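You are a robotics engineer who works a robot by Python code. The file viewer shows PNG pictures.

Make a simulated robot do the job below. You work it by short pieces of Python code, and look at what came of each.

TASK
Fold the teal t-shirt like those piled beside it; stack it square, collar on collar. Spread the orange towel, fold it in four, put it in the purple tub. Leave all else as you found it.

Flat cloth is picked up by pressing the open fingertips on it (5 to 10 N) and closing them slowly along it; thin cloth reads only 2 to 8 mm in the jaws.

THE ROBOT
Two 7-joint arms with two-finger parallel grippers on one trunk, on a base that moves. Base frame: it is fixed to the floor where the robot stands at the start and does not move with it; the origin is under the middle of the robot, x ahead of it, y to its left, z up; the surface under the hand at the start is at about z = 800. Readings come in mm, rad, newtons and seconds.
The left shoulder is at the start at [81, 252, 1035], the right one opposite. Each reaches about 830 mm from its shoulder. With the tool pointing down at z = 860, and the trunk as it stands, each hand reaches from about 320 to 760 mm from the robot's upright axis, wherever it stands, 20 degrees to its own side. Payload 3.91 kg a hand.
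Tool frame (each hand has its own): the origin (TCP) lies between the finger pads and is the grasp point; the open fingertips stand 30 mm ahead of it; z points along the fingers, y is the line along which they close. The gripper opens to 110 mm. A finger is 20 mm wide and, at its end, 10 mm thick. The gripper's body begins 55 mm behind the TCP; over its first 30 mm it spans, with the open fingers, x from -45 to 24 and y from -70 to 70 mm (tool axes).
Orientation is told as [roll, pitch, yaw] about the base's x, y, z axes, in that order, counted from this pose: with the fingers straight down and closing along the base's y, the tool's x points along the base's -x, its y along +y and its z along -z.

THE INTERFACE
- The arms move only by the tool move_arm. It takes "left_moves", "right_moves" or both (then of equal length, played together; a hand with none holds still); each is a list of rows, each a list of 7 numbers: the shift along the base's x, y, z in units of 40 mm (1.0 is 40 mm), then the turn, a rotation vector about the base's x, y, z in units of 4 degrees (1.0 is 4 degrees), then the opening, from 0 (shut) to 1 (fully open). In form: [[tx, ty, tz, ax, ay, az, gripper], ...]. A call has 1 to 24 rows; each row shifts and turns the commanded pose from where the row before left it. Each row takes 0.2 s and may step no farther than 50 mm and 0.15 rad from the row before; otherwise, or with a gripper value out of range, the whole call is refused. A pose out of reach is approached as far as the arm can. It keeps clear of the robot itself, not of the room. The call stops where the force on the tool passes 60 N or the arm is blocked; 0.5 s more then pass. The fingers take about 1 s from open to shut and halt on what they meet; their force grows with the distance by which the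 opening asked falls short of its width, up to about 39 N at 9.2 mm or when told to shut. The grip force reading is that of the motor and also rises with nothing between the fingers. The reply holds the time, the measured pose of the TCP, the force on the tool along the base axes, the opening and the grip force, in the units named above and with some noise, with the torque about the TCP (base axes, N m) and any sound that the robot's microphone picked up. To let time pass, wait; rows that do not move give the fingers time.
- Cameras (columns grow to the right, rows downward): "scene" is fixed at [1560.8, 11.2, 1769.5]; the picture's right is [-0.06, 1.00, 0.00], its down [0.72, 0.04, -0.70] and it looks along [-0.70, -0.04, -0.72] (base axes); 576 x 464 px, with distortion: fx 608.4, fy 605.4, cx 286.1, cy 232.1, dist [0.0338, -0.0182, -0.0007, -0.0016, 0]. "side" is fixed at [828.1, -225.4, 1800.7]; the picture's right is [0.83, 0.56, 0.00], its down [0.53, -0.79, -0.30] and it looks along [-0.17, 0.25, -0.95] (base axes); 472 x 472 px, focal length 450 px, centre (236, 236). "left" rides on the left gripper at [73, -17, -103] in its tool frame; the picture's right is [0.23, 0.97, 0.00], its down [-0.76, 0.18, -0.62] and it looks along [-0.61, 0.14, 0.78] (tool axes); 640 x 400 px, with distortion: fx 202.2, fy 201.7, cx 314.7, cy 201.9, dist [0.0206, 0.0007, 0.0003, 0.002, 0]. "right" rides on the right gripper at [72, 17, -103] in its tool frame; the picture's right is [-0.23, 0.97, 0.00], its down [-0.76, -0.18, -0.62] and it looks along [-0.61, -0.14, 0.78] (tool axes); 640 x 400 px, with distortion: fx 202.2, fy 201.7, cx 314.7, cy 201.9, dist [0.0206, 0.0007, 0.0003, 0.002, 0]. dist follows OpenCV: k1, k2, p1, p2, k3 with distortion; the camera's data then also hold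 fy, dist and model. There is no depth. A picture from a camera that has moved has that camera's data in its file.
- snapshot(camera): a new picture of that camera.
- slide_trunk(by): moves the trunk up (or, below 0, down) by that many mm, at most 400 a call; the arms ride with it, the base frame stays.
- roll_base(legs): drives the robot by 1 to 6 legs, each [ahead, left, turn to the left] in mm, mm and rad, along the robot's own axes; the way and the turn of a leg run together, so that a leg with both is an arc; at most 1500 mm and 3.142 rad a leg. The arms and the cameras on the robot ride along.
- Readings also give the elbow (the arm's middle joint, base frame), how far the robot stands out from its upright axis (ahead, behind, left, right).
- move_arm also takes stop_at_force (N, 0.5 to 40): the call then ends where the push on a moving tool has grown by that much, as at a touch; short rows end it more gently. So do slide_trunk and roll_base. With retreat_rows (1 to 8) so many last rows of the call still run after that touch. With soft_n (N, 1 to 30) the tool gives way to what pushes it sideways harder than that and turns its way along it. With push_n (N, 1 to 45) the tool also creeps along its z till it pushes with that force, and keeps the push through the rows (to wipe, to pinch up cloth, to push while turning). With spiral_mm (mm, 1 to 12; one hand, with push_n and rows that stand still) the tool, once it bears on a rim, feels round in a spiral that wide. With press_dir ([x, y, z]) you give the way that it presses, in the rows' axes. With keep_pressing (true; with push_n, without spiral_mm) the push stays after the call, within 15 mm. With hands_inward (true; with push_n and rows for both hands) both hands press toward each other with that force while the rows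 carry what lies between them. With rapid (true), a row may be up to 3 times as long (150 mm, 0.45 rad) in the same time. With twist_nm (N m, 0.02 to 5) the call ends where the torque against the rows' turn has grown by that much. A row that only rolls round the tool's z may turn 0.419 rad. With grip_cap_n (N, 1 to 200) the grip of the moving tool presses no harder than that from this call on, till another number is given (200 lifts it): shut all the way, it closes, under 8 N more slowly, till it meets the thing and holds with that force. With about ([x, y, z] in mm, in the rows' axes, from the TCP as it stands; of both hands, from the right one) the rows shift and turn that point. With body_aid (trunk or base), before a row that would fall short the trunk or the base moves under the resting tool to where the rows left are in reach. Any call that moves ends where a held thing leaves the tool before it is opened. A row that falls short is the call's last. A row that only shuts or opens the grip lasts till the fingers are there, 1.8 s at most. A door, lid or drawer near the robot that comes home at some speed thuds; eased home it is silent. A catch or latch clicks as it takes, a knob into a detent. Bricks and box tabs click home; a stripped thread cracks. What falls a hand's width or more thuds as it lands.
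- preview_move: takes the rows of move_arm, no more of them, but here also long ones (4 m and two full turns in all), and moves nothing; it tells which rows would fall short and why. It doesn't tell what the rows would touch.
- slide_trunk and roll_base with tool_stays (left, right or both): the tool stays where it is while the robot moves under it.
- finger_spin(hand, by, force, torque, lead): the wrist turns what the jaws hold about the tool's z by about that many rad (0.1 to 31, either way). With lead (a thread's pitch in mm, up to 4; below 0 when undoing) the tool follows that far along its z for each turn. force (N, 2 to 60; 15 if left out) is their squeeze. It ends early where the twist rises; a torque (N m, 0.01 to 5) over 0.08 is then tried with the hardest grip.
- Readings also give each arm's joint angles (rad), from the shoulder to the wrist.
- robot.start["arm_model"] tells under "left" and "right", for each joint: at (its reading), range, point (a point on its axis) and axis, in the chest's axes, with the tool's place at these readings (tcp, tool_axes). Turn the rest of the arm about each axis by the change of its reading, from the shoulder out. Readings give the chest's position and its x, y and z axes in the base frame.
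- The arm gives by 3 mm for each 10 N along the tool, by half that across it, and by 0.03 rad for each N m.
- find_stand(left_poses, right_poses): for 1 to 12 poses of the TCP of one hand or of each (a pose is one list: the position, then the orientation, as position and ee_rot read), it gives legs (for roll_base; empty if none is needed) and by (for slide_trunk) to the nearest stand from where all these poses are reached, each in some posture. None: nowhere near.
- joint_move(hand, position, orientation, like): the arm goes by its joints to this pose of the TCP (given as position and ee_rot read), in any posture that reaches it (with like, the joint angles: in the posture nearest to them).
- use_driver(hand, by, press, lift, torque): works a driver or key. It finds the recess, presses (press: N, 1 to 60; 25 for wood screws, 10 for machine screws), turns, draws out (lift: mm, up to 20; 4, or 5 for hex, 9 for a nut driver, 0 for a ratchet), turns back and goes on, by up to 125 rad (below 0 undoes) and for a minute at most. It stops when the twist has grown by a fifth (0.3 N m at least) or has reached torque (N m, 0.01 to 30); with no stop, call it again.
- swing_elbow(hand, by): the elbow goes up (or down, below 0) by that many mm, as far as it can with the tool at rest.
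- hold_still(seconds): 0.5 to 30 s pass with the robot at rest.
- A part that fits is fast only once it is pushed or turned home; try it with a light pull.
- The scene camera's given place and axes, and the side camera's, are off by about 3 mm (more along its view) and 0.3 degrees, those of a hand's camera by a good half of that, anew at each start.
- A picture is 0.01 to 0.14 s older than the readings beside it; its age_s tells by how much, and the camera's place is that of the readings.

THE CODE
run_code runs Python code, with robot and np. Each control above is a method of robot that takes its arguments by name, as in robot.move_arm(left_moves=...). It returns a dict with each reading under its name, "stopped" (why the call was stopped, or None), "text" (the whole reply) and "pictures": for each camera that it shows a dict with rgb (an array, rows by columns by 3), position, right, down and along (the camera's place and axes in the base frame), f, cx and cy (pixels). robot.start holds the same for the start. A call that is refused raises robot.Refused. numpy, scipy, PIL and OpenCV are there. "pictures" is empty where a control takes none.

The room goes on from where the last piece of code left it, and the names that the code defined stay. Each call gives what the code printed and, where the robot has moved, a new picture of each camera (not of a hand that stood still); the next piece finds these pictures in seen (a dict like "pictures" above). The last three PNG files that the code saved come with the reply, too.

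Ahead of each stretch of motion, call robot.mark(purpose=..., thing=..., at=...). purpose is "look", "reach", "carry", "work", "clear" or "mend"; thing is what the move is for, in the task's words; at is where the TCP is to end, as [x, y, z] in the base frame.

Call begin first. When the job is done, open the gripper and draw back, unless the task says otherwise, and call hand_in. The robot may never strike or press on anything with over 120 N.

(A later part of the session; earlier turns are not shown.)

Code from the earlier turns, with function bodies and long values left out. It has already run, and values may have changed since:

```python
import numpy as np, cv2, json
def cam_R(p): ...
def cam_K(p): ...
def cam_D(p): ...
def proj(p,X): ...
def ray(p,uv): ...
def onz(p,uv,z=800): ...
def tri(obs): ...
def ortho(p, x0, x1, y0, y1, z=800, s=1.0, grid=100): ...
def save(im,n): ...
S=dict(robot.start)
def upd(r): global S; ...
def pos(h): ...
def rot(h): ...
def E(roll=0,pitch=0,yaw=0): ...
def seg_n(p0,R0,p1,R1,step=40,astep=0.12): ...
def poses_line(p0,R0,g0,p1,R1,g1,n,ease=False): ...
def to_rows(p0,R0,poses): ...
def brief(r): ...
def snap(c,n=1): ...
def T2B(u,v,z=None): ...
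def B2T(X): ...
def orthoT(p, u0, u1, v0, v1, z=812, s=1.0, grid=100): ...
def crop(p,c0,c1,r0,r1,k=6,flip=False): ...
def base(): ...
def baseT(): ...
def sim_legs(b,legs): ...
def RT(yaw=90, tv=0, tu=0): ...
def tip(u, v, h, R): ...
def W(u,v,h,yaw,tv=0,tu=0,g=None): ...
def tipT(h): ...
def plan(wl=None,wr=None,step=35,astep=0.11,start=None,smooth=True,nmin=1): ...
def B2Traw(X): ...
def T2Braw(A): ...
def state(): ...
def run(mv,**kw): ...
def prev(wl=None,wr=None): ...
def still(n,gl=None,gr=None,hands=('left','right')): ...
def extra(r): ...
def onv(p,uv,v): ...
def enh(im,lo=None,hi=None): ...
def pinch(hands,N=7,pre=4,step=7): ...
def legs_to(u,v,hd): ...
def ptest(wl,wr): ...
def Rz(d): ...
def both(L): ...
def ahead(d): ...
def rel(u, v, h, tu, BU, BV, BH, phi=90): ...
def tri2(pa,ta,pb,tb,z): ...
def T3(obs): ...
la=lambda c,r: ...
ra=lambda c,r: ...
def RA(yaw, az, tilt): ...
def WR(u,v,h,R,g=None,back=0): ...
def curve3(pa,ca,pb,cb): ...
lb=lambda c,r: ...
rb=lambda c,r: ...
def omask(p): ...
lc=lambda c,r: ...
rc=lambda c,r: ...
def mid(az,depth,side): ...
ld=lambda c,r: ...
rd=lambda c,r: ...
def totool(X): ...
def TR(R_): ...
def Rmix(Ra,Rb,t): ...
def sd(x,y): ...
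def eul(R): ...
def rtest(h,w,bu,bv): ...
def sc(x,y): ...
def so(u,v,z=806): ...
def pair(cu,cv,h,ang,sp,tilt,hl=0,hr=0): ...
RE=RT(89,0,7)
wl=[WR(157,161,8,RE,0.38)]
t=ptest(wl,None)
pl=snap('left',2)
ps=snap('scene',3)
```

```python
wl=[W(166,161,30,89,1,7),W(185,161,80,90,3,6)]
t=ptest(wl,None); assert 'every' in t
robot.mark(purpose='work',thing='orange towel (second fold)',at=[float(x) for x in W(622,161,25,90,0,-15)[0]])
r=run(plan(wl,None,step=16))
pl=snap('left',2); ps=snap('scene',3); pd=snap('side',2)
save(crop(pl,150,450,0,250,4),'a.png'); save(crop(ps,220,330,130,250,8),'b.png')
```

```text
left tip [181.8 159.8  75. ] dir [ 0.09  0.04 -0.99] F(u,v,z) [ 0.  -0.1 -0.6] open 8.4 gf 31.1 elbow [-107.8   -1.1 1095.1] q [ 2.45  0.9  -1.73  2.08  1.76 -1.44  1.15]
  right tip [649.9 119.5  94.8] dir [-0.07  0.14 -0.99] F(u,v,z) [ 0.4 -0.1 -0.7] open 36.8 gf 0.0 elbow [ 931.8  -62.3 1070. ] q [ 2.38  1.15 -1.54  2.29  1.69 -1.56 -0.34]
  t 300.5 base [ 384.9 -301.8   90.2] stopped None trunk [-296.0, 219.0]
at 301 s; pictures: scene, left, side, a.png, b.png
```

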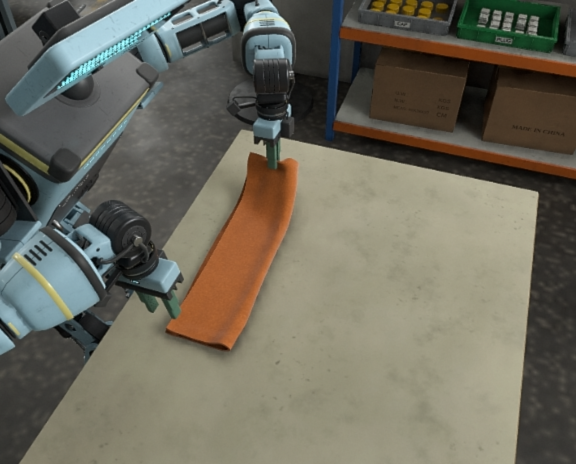

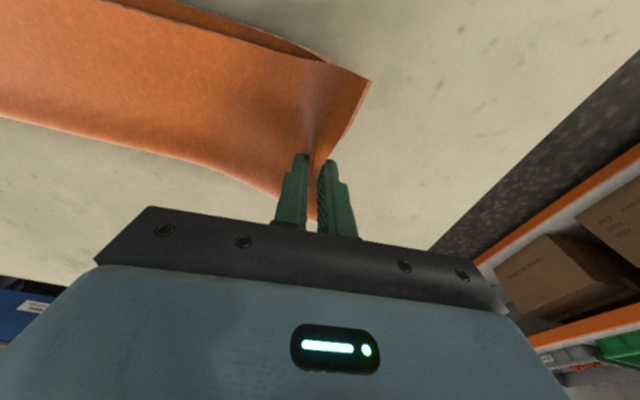

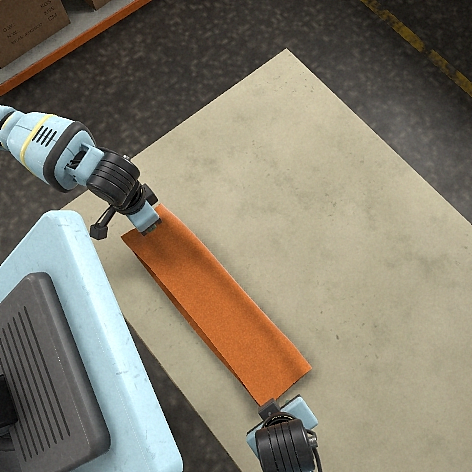

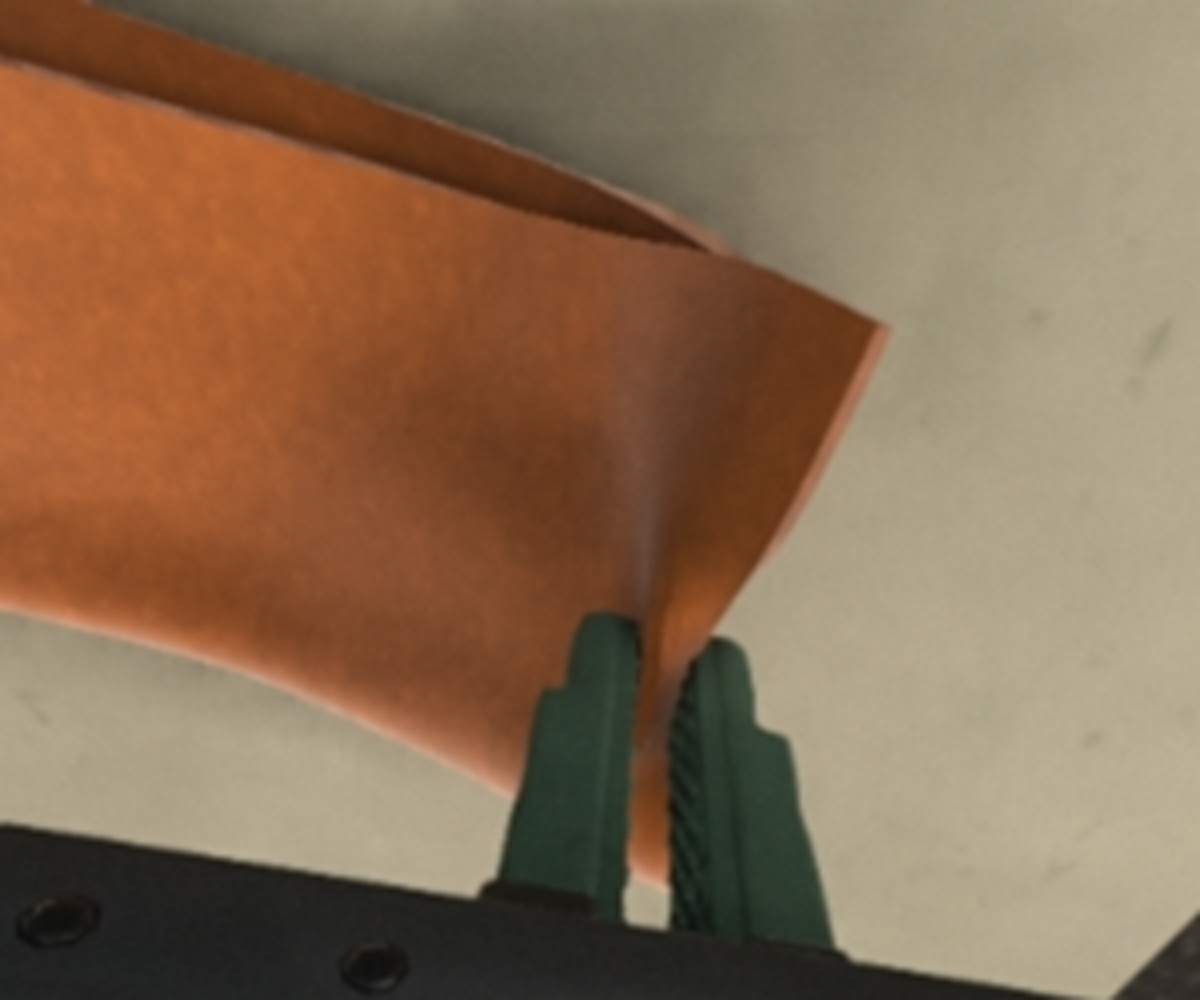

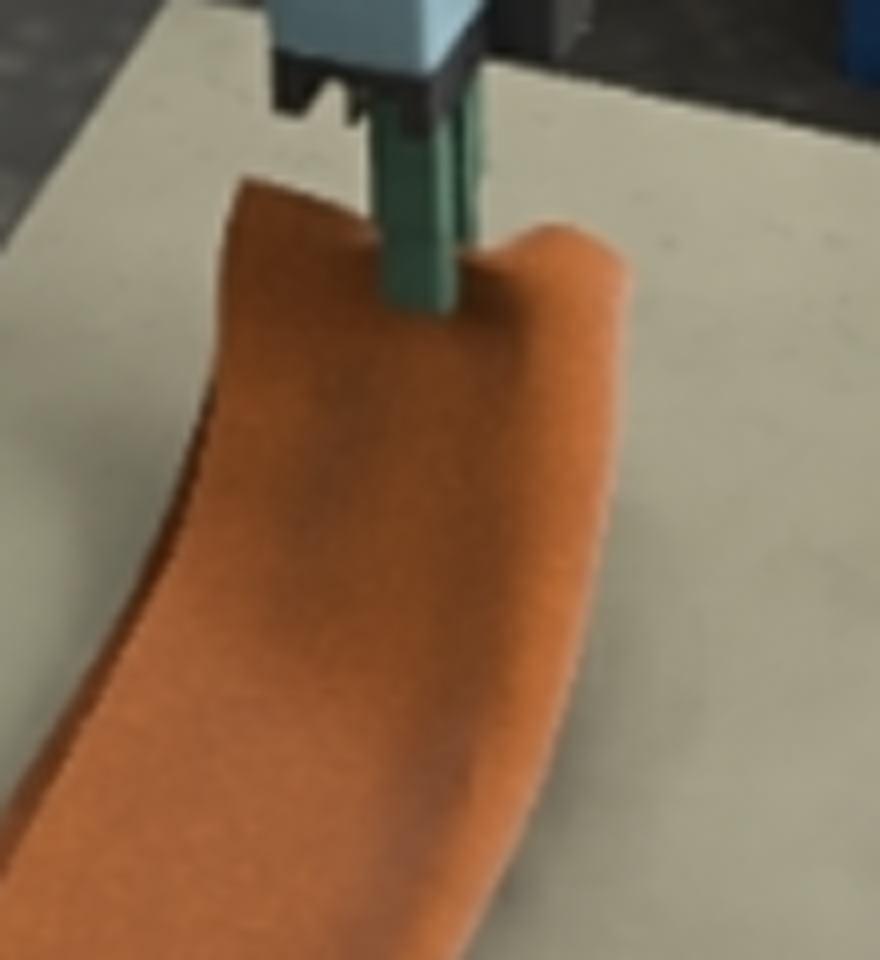

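```python
for tv in(0,10):
  for tl in(-40,-50):
    w=[W(205,160,105,90,3,-15),W(235,160,125,90,tv,tl)]
    print(tv,tl,ptest(w,None)[:120])
    print('   end',rtest('left',w[:0]+[W(525,160,125,90,tv,tl),W(562,161,80,90,tv,tl-4),W(573,161,40,90,tv,tl-6)],675,-302)[:120])
```

```text
0 -40 every row is in reach;
   end every row is in reach;
0 -50 every row is in reach;
   end every row is in reach;
10 -40 every row is in reach;
   end every row is in reach;
10 -50 every row is in reach;
   end every row is in reach;
at 301 s; pictures: scene, side
```

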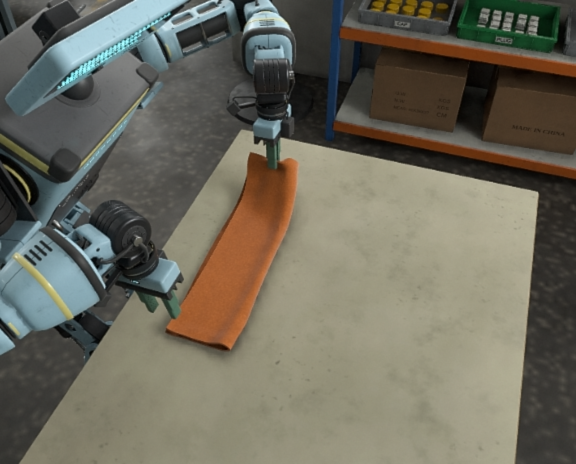

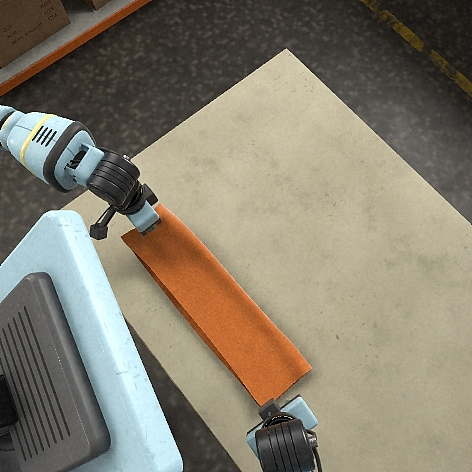

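```python
w=[W(207,161,110,90,2,-18),W(242,162,138,90,0,-45)]
t=ptest(w,None); assert 'every' in t
r=run(plan(w,None,step=22,astep=0.12))
r=upd(robot.roll_base(legs=legs_to(655,-302,90.2))); state()
pl=snap('left',2); ps=snap('scene',3); pd=snap('side',3)
save(orthoT(pd,200,760,30,330,z=805,s=1.9,grid=50),'a.png'); save(crop(ps,130,330,180,380,5),'b.png')
```

```text
left tip [242.6 161.9 138.7] dir [-0.71  0.01 -0.7 ] F(u,v,z) [0.  1.5 0.5] open 8.6 gf 31.7 elbow [ 121.2   71.3 1194. ] q [ 2.7   0.12 -2.01  1.7   1.92 -1.96  1.35]
  right tip [649.6 119.5  95.7] dir [-0.07  0.14 -0.99] F(u,v,z) [ 0.4 -0.4 -0.1] open 36.8 gf 0.0 elbow [ 931.8  -62.3 1070. ] q [ 2.38  1.15 -1.54  2.29  1.7  -1.56 -0.34]
  t 302.7 base [ 384.9 -301.8   90.2] stopped None trunk [-296.0, 219.0]
  left tip [514.1 161.9 138.7] dir [-0.71  0.01 -0.7 ] F(u,v,z) [0.  1.4 1. ] open 8.6 gf 31.7 elbow [ 392.5   70.8 1194.2] q [ 2.7   0.13 -2.01  1.7   1.92 -1.96  1.35]
  right tip [922.  118.3  95.4] dir [-0.07  0.14 -0.99] F(u,v,z) [ 0.2 -0.1 -0.9] open 36.8 gf 0.0 elbow [1203.   -63.7 1070.3] q [ 2.38  1.15 -1.54  2.29  1.7  -1.56 -0.34]
  t 305.8 base [ 657.8 -301.8   90. ] stopped None trunk [-295.0, 220.0]
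at 306 s; pictures: scene, right, left, side, a.png, b.png
```

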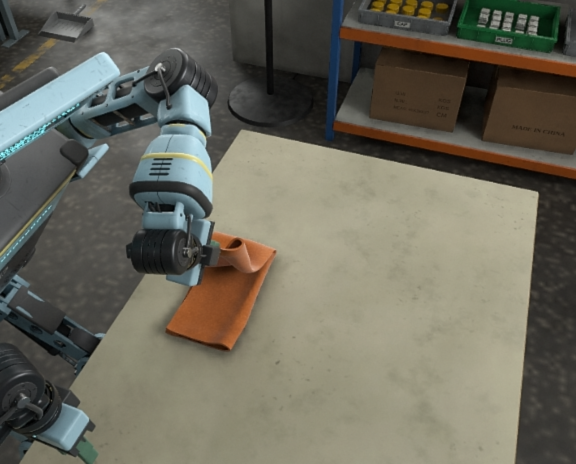

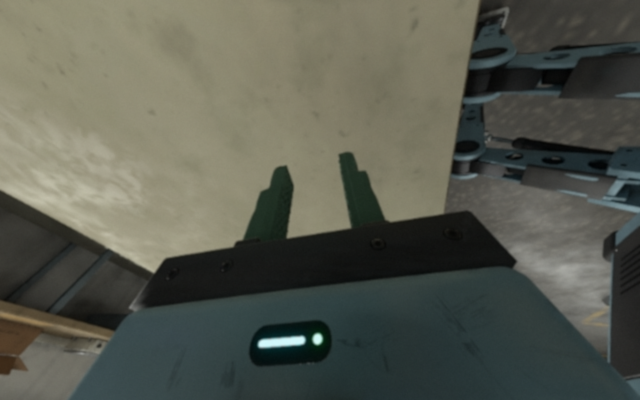

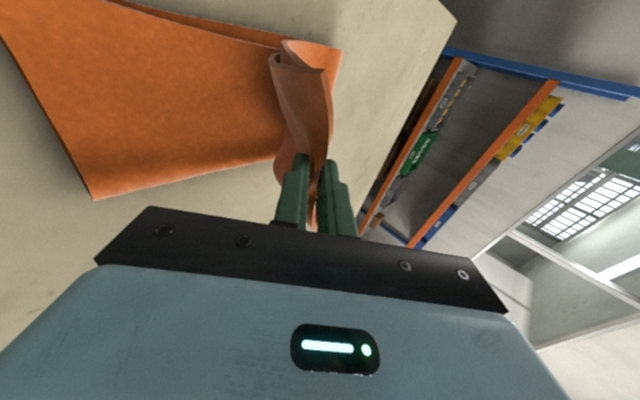

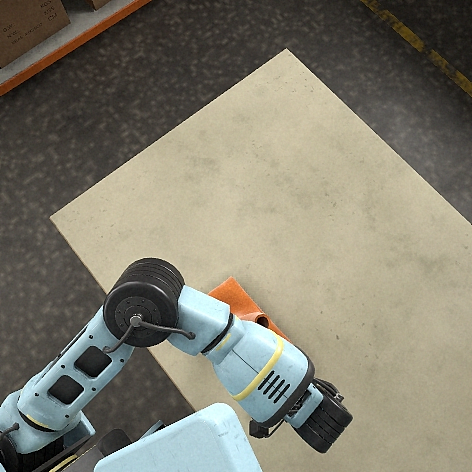

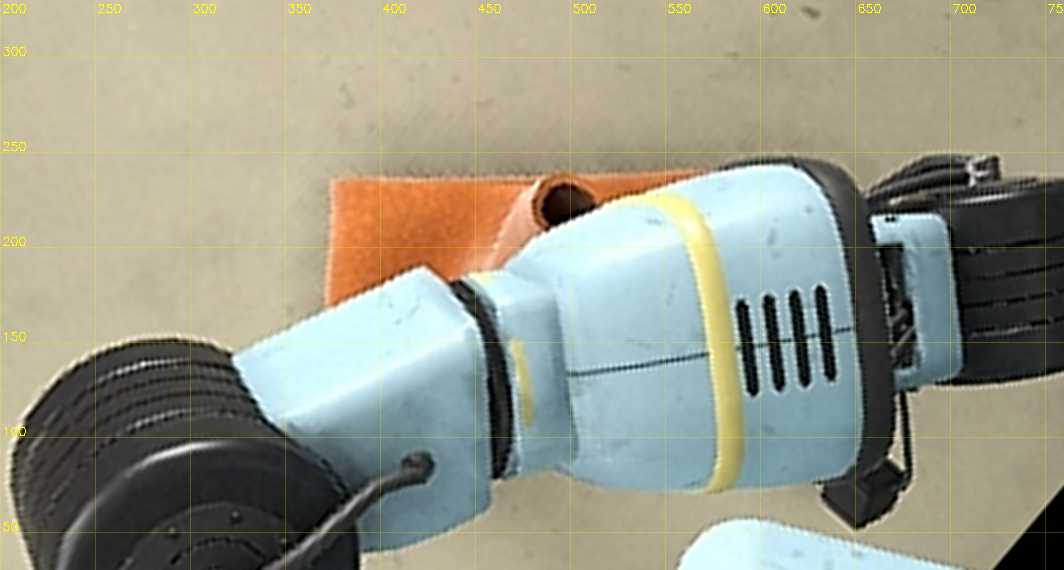

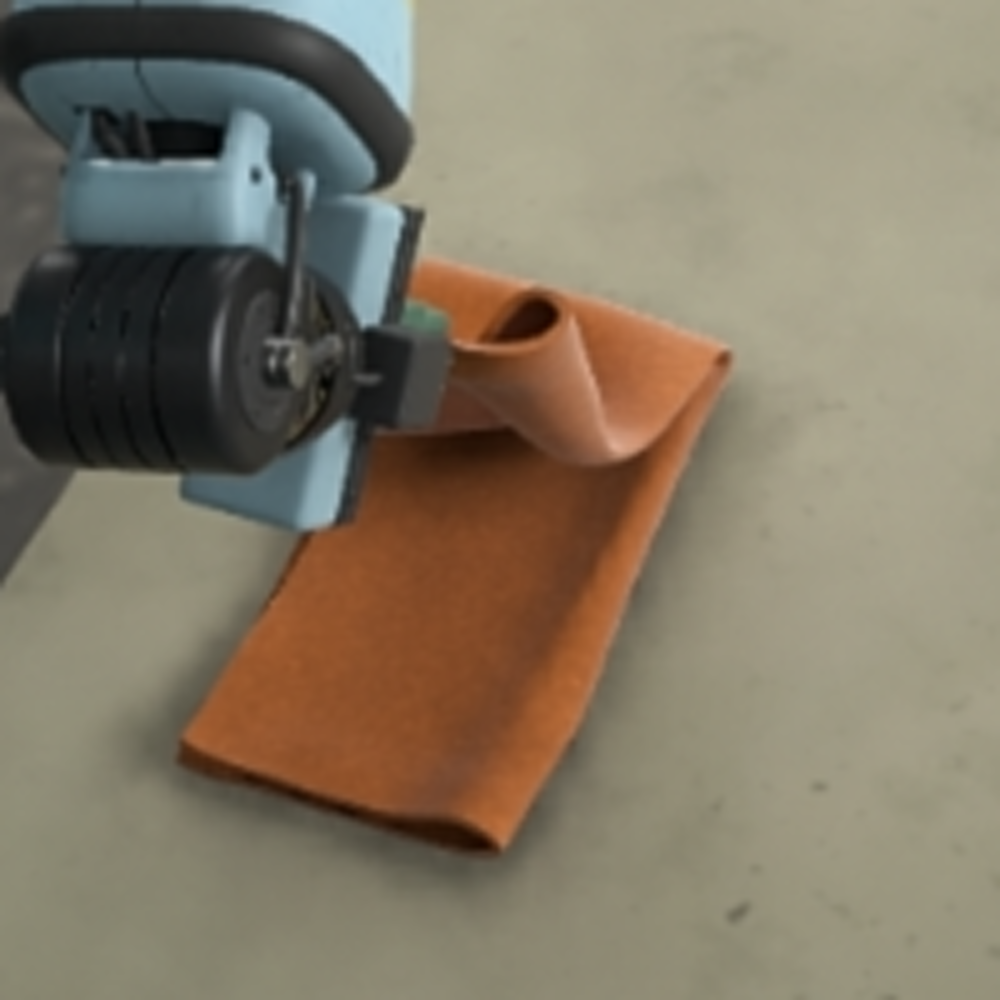

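```python
w=[W(555,163,95,90,0,-50),W(578,163,46,90,0,-56)]
t=ptest(w,None); print(t); assert 'every' in t
r=run(plan(w,None,step=16))
pl=snap('left',3); ps=snap('scene',3); pd=snap('side',3)
save(orthoT(pd,300,700,30,330,z=810,s=2.4,grid=20),'a.png'); save(crop(ps,130,330,200,380,5),'b.png'); save(cv2.resize(pl['rgb'][:280,:480],None,fx=2.5,fy=2.5,interpolation=cv2.INTER_CUBIC),'c.png')
```

```text
left : row 2 (row 2: the arm would meet the robot's body; short by 10.0 mm and 0.017 rad
Traceback (most recent call last):
  File "code125", line 2, in <module>
    t=ptest(w,None); print(t); assert 'every' in t
                                      ^^^^^^^^^^^^
AssertionError
at 306 s; pictures: scene, side
```

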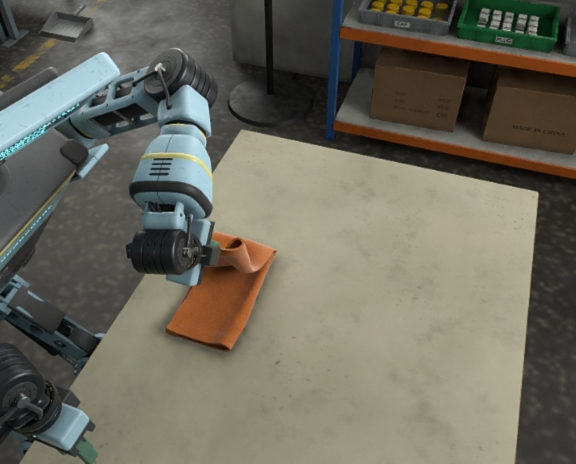

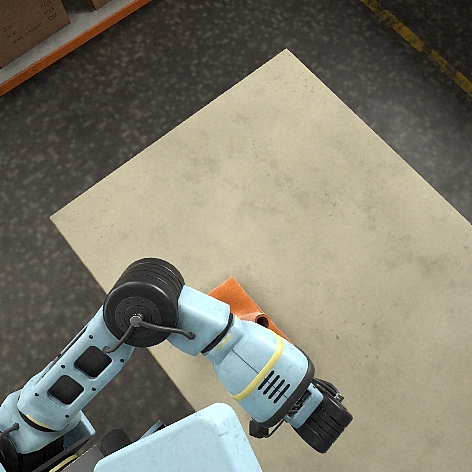

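```python
for bu in (658,720):
  for tl in(45,50,56,62):
    print(bu,tl,rtest('left',[W(555,163,95,90,0,-46),W(580,163,46,90,0,-tl),W(600,163,44,90,0,-tl)],bu,-301.8)[:100])
```

```text
658 45 every row is in reach;
658 50 left : row 3 (row 3: the arm would meet the robot's body; short by 19.0 mm and 0.0 rad
658 56 left : row 2, 3 (row 2: the arm would meet the robot's body; short by 18.0 mm and 0.052 rad
658 62 left : row 2, 3 (row 2: the arm would meet the robot's body; short by 30.0 mm and 0.14 rad
720 45 every row is in reach;
720 50 every row is in reach;
720 56 every row is in reach;
720 62 every row is in reach;
at 306 s; pictures: scene, side
```

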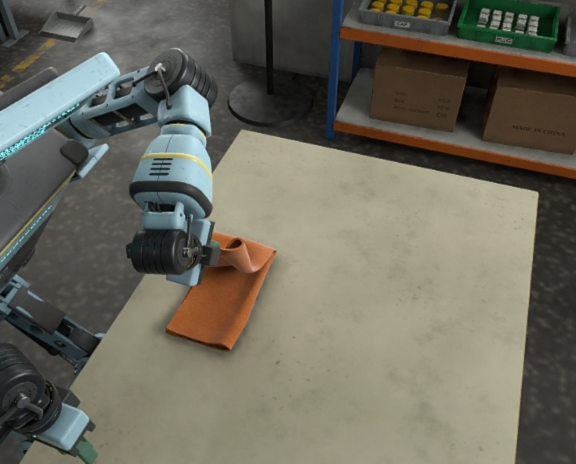

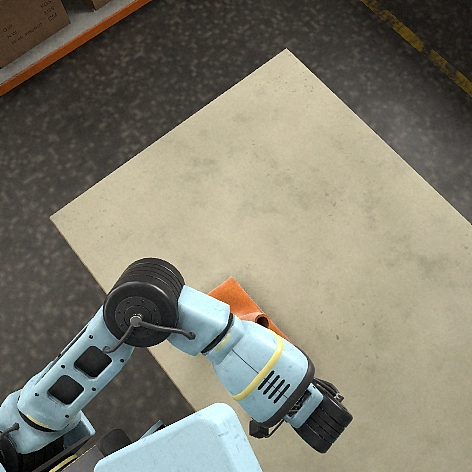

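```python
w=[W(555,163,95,90,0,-46),W(582,163,46,90,0,-47)]
t=ptest(w,None); print(t); assert 'every' in t
r=run(plan(w,None,step=16))
pl=snap('left',3); ps=snap('scene',3); pd=snap('side',3)
save(orthoT(pd,300,700,30,330,z=810,s=2.4,grid=20),'a.png'); save(crop(ps,130,330,200,380,5),'b.png'); save(cv2.resize(pl['rgb'][:280,:480],None,fx=2.5,fy=2.5,interpolation=cv2.INTER_CUBIC),'c.png')
```

```text
every row is in reach;
  left tip [582.8 163.1  45.9] dir [-0.73 -0.   -0.68] F(u,v,z) [0.  1.4 1.1] open 8.6 gf 31.7 elbow [ 479.1   87.9 1135.9] q [ 2.53 -0.14 -2.12  1.49  1.92 -1.86  1.41]
  right tip [922.5 118.4  95.3] dir [-0.07  0.14 -0.99] F(u,v,z) [ 0.5  0.  -0.3] open 36.8 gf 0.1 elbow [1204.1  -63.6 1069.1] q [ 2.38  1.15 -1.54  2.29  1.7  -1.57 -0.34]
  t 308.0 base [ 658.1 -301.7   90. ] stopped None trunk [-295.0, 220.0]
at 308 s; pictures: scene, left, side, a.png, b.png, c.png
```

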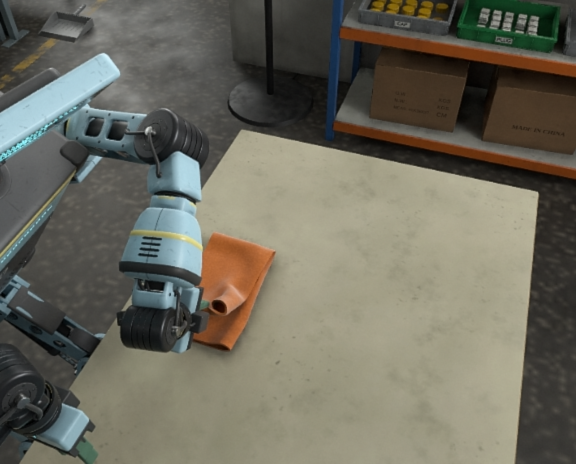

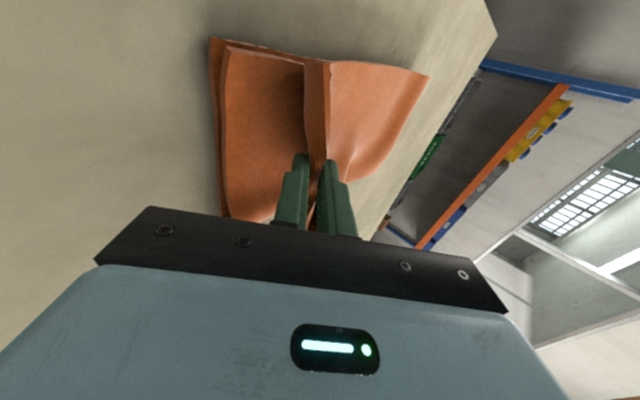

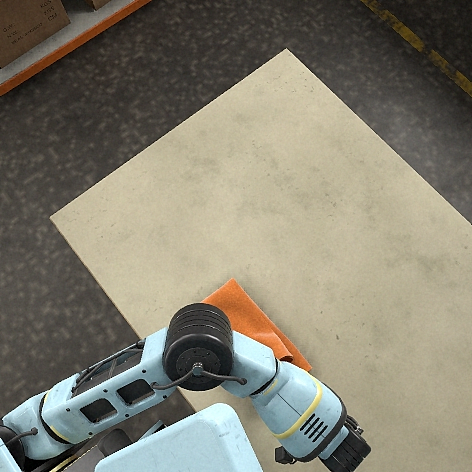

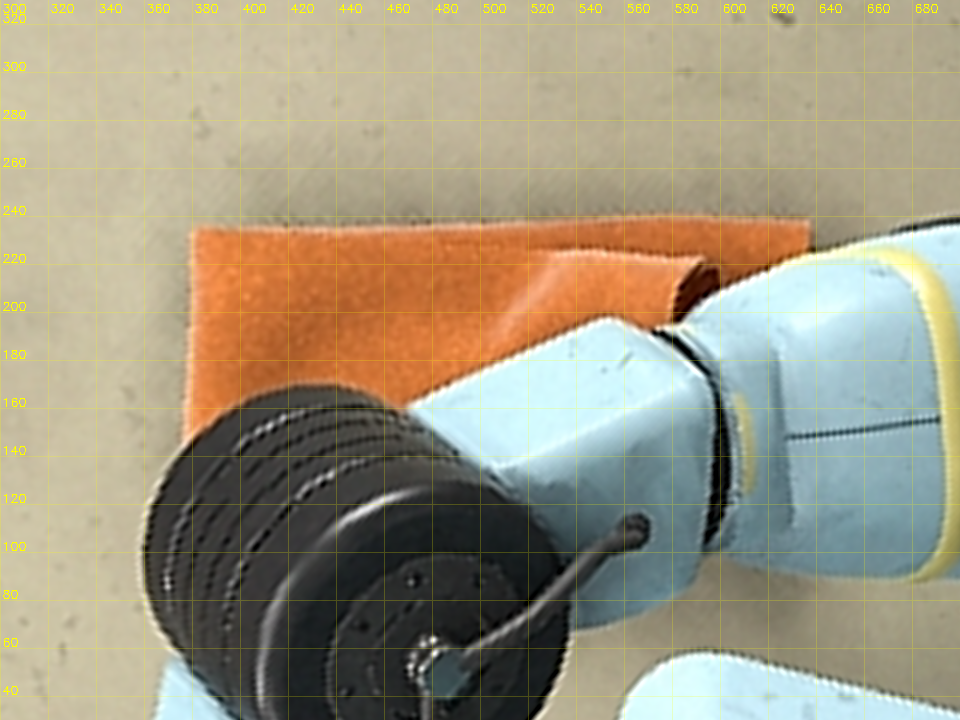

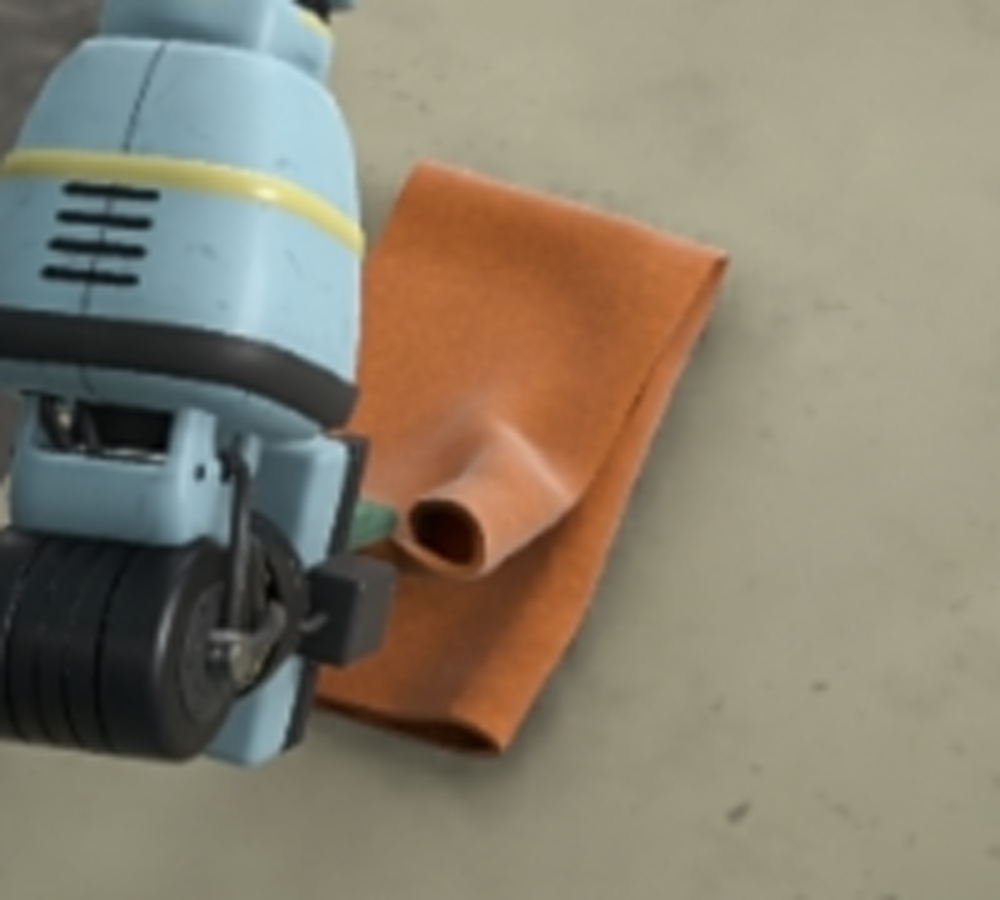

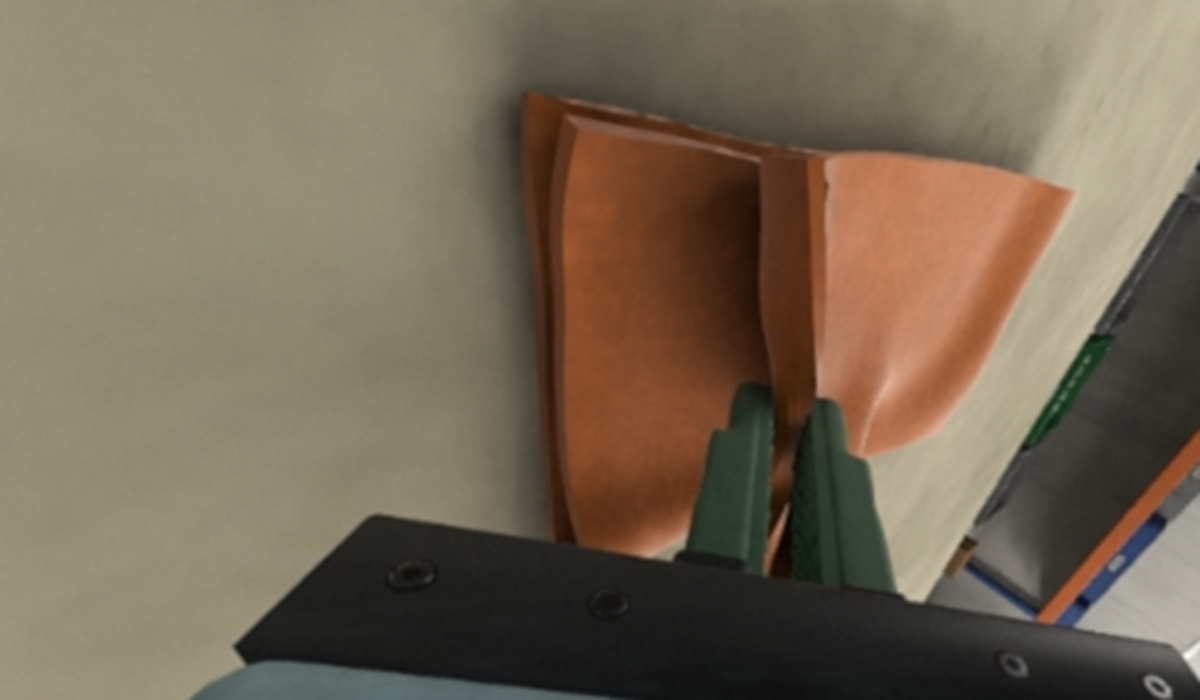

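```python
w=[W(604,163.5,36,90,0,-43)]
t=ptest(w,None); print(t); assert 'every' in t
r=run(plan(w,None,step=8))
pl=snap('left',3); ps=snap('scene',3); pd=snap('side',3)
save(orthoT(pd,300,700,30,330,z=810,s=2.4,grid=20),'a.png'); save(crop(ps,130,330,200,380,5),'b.png'); save(cv2.resize(pl['rgb'][:280,:480],None,fx=2.5,fy=2.5,interpolation=cv2.INTER_CUBIC),'c.png')
```

```text
every row is in reach;
  left tip [604.3 163.4  35.9] dir [-0.68 -0.   -0.73] F(u,v,z) [-0.2  1.3  0.6] open 8.6 gf 31.8 elbow [ 486.2   89.1 1128. ] q [ 2.5  -0.16 -2.09  1.44  1.91 -1.83  1.41]
  right tip [922.6 118.3  95.5] dir [-0.07  0.14 -0.99] F(u,v,z) [ 0.5  0.  -0.3] open 36.8 gf 0.1 elbow [1204.1  -63.6 1069.1] q [ 2.38  1.15 -1.54  2.29  1.7  -1.57 -0.34]
  t 309.1 base [ 658.1 -301.8   90. ] stopped None trunk [-295.0, 220.0]
at 309 s; pictures: scene, left, side, a.png, b.png, c.png
```

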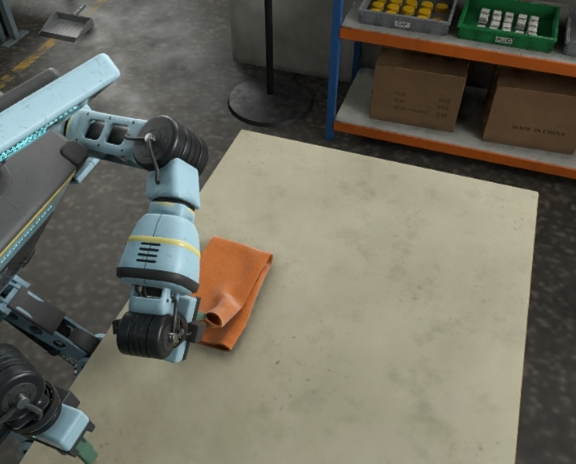

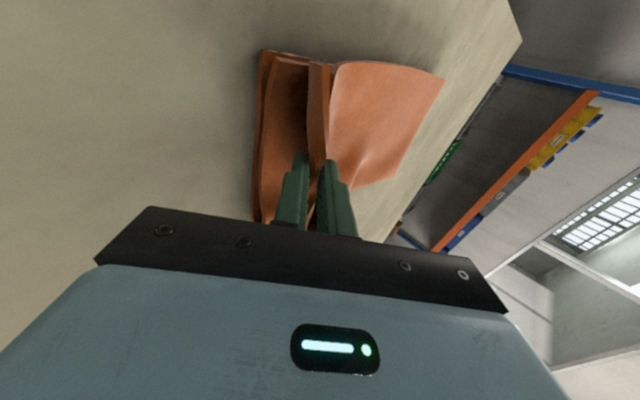

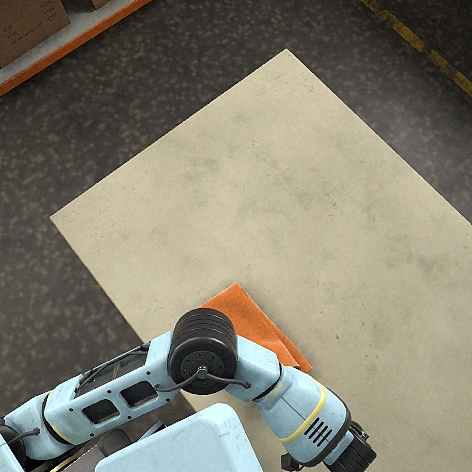

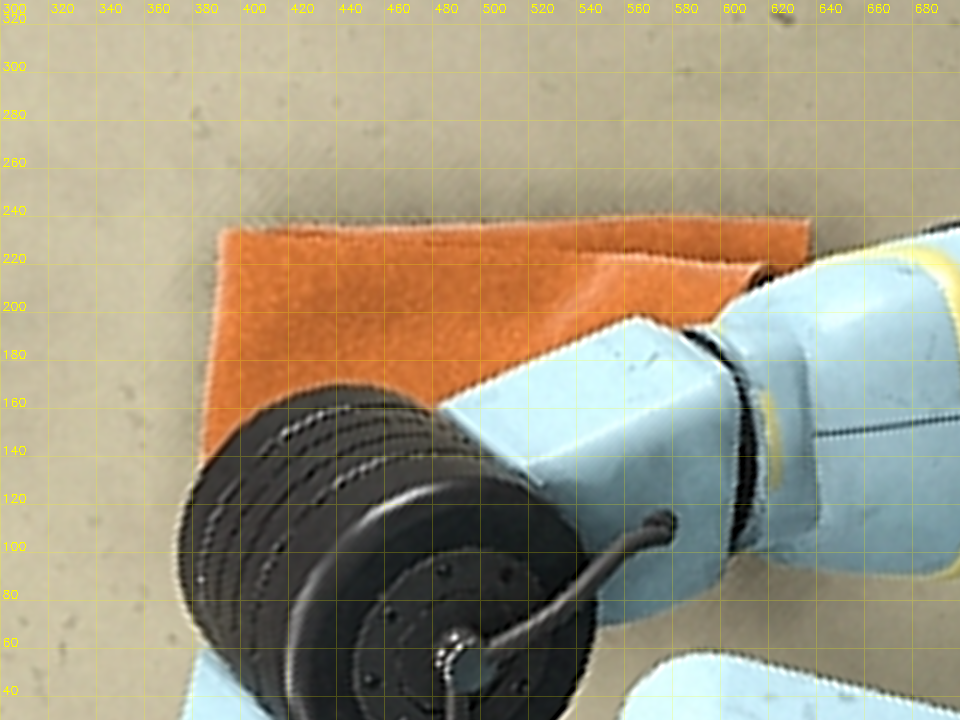

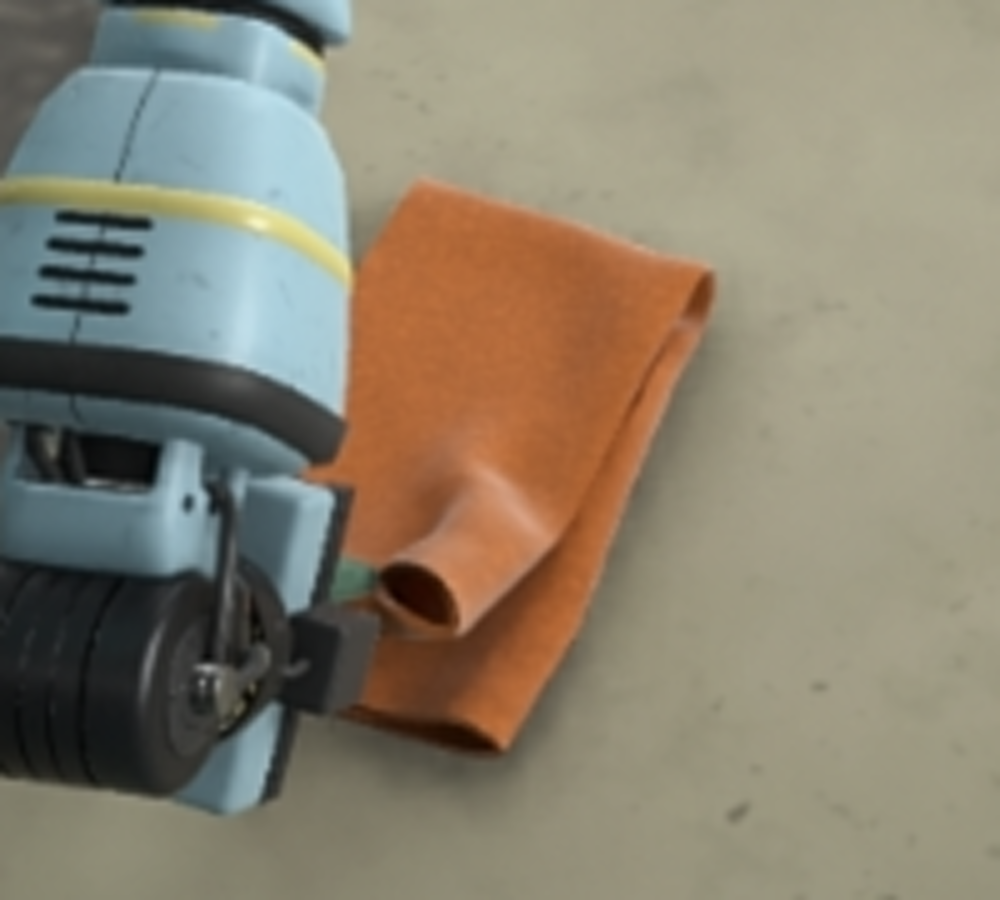

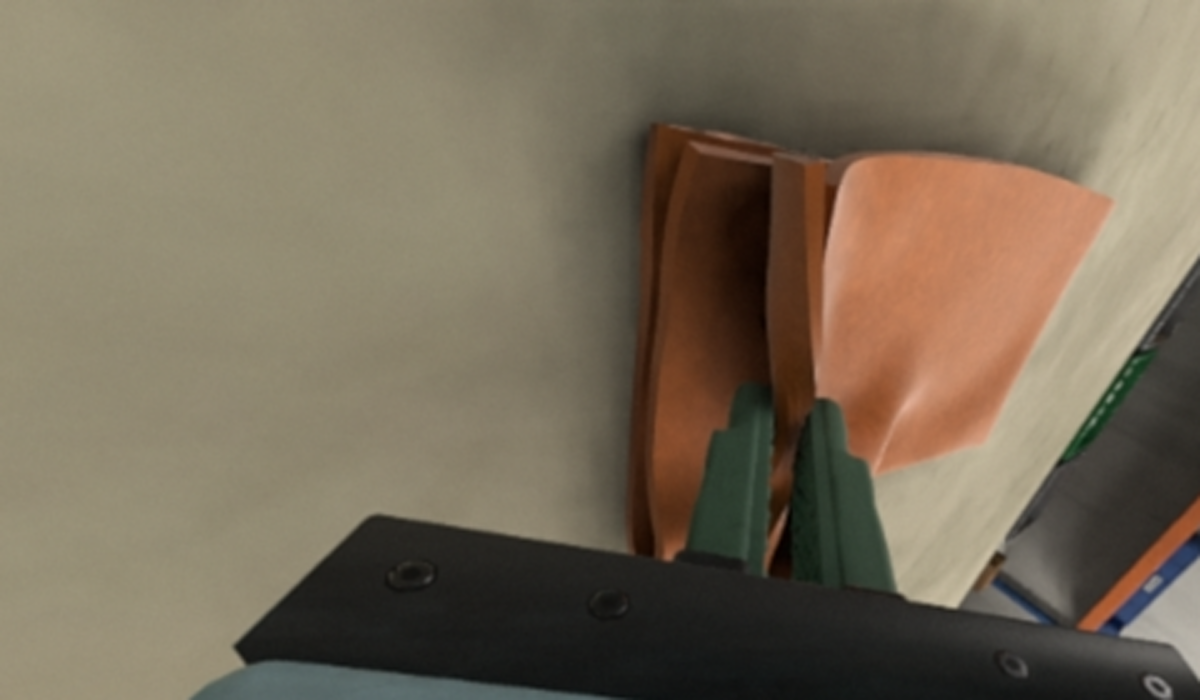

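```python
w=[W(622,165,56,90,0,-40,0.3),W(628,160,125,90,5,-22,0.33)]
t=ptest(w,None); print(t); assert 'every' in t
robot.mark(purpose='clear',thing='orange towel (folded in four)',at=[float(x) for x in w[-1][0]])
r=run(still(3,gl=0.3,hands=('left',)))
r=run(plan(w,None,step=16))
pl=snap('left',3); ps=snap('scene',3); pd=snap('side',3)
save(orthoT(pd,300,700,30,330,z=810,s=2.4,grid=20),'a.png'); save(crop(ps,130,330,200,380,5),'b.png'); save(orthoT(pl,340,700,40,290,z=810,s=3,grid=20),'c.png')
```

```text
every row is in reach;
  >> left_mean force: [0.42, 1.11, 1.0]
  >> right_mean force: [0.49, -0.04, -0.38]
  left tip [604.3 163.4  36.1] dir [-0.68 -0.   -0.73] F(u,v,z) [0.2 1.1 1. ] open 32.8 gf 0.0 elbow [ 486.2   89.1 1128. ] q [ 2.5  -0.16 -2.09  1.45  1.91 -1.83  1.41]
  right tip [922.5 118.3  95.5] dir [-0.07  0.14 -0.99] F(u,v,z) [ 0.5  0.  -0.3] open 36.8 gf 0.0 elbow [1204.1  -63.6 1069.1] q [ 2.38  1.15 -1.54  2.29  1.7  -1.57 -0.34]
  t 309.8 base [ 658.1 -301.8   90. ] stopped None trunk [-295.0, 220.0]
  left tip [627.2 160.1 125.2] dir [-0.37  0.08 -0.92] F(u,v,z) [0.1 0.4 0.4] open 35.8 gf 0.0 elbow [ 413.7   75.8 1185.1] q [ 2.66  0.07 -1.84  1.63  1.93 -1.71  1.46]
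  right tip [922.4 118.1  95.6] dir [-0.07  0.14 -0.99] F(u,v,z) [ 0.6 -0.  -0.3] open 36.8 gf 0.1 elbow [1204.1  -63.6 1069.1] q [ 2.38  1.15 -1.54  2.29  1.7  -1.56 -0.34]
  t 311.6 base [ 658.  -301.8   90. ] stopped None trunk [-295.0, 220.0]
at 312 s; pictures: scene, left, side, a.png, b.png, c.png
```

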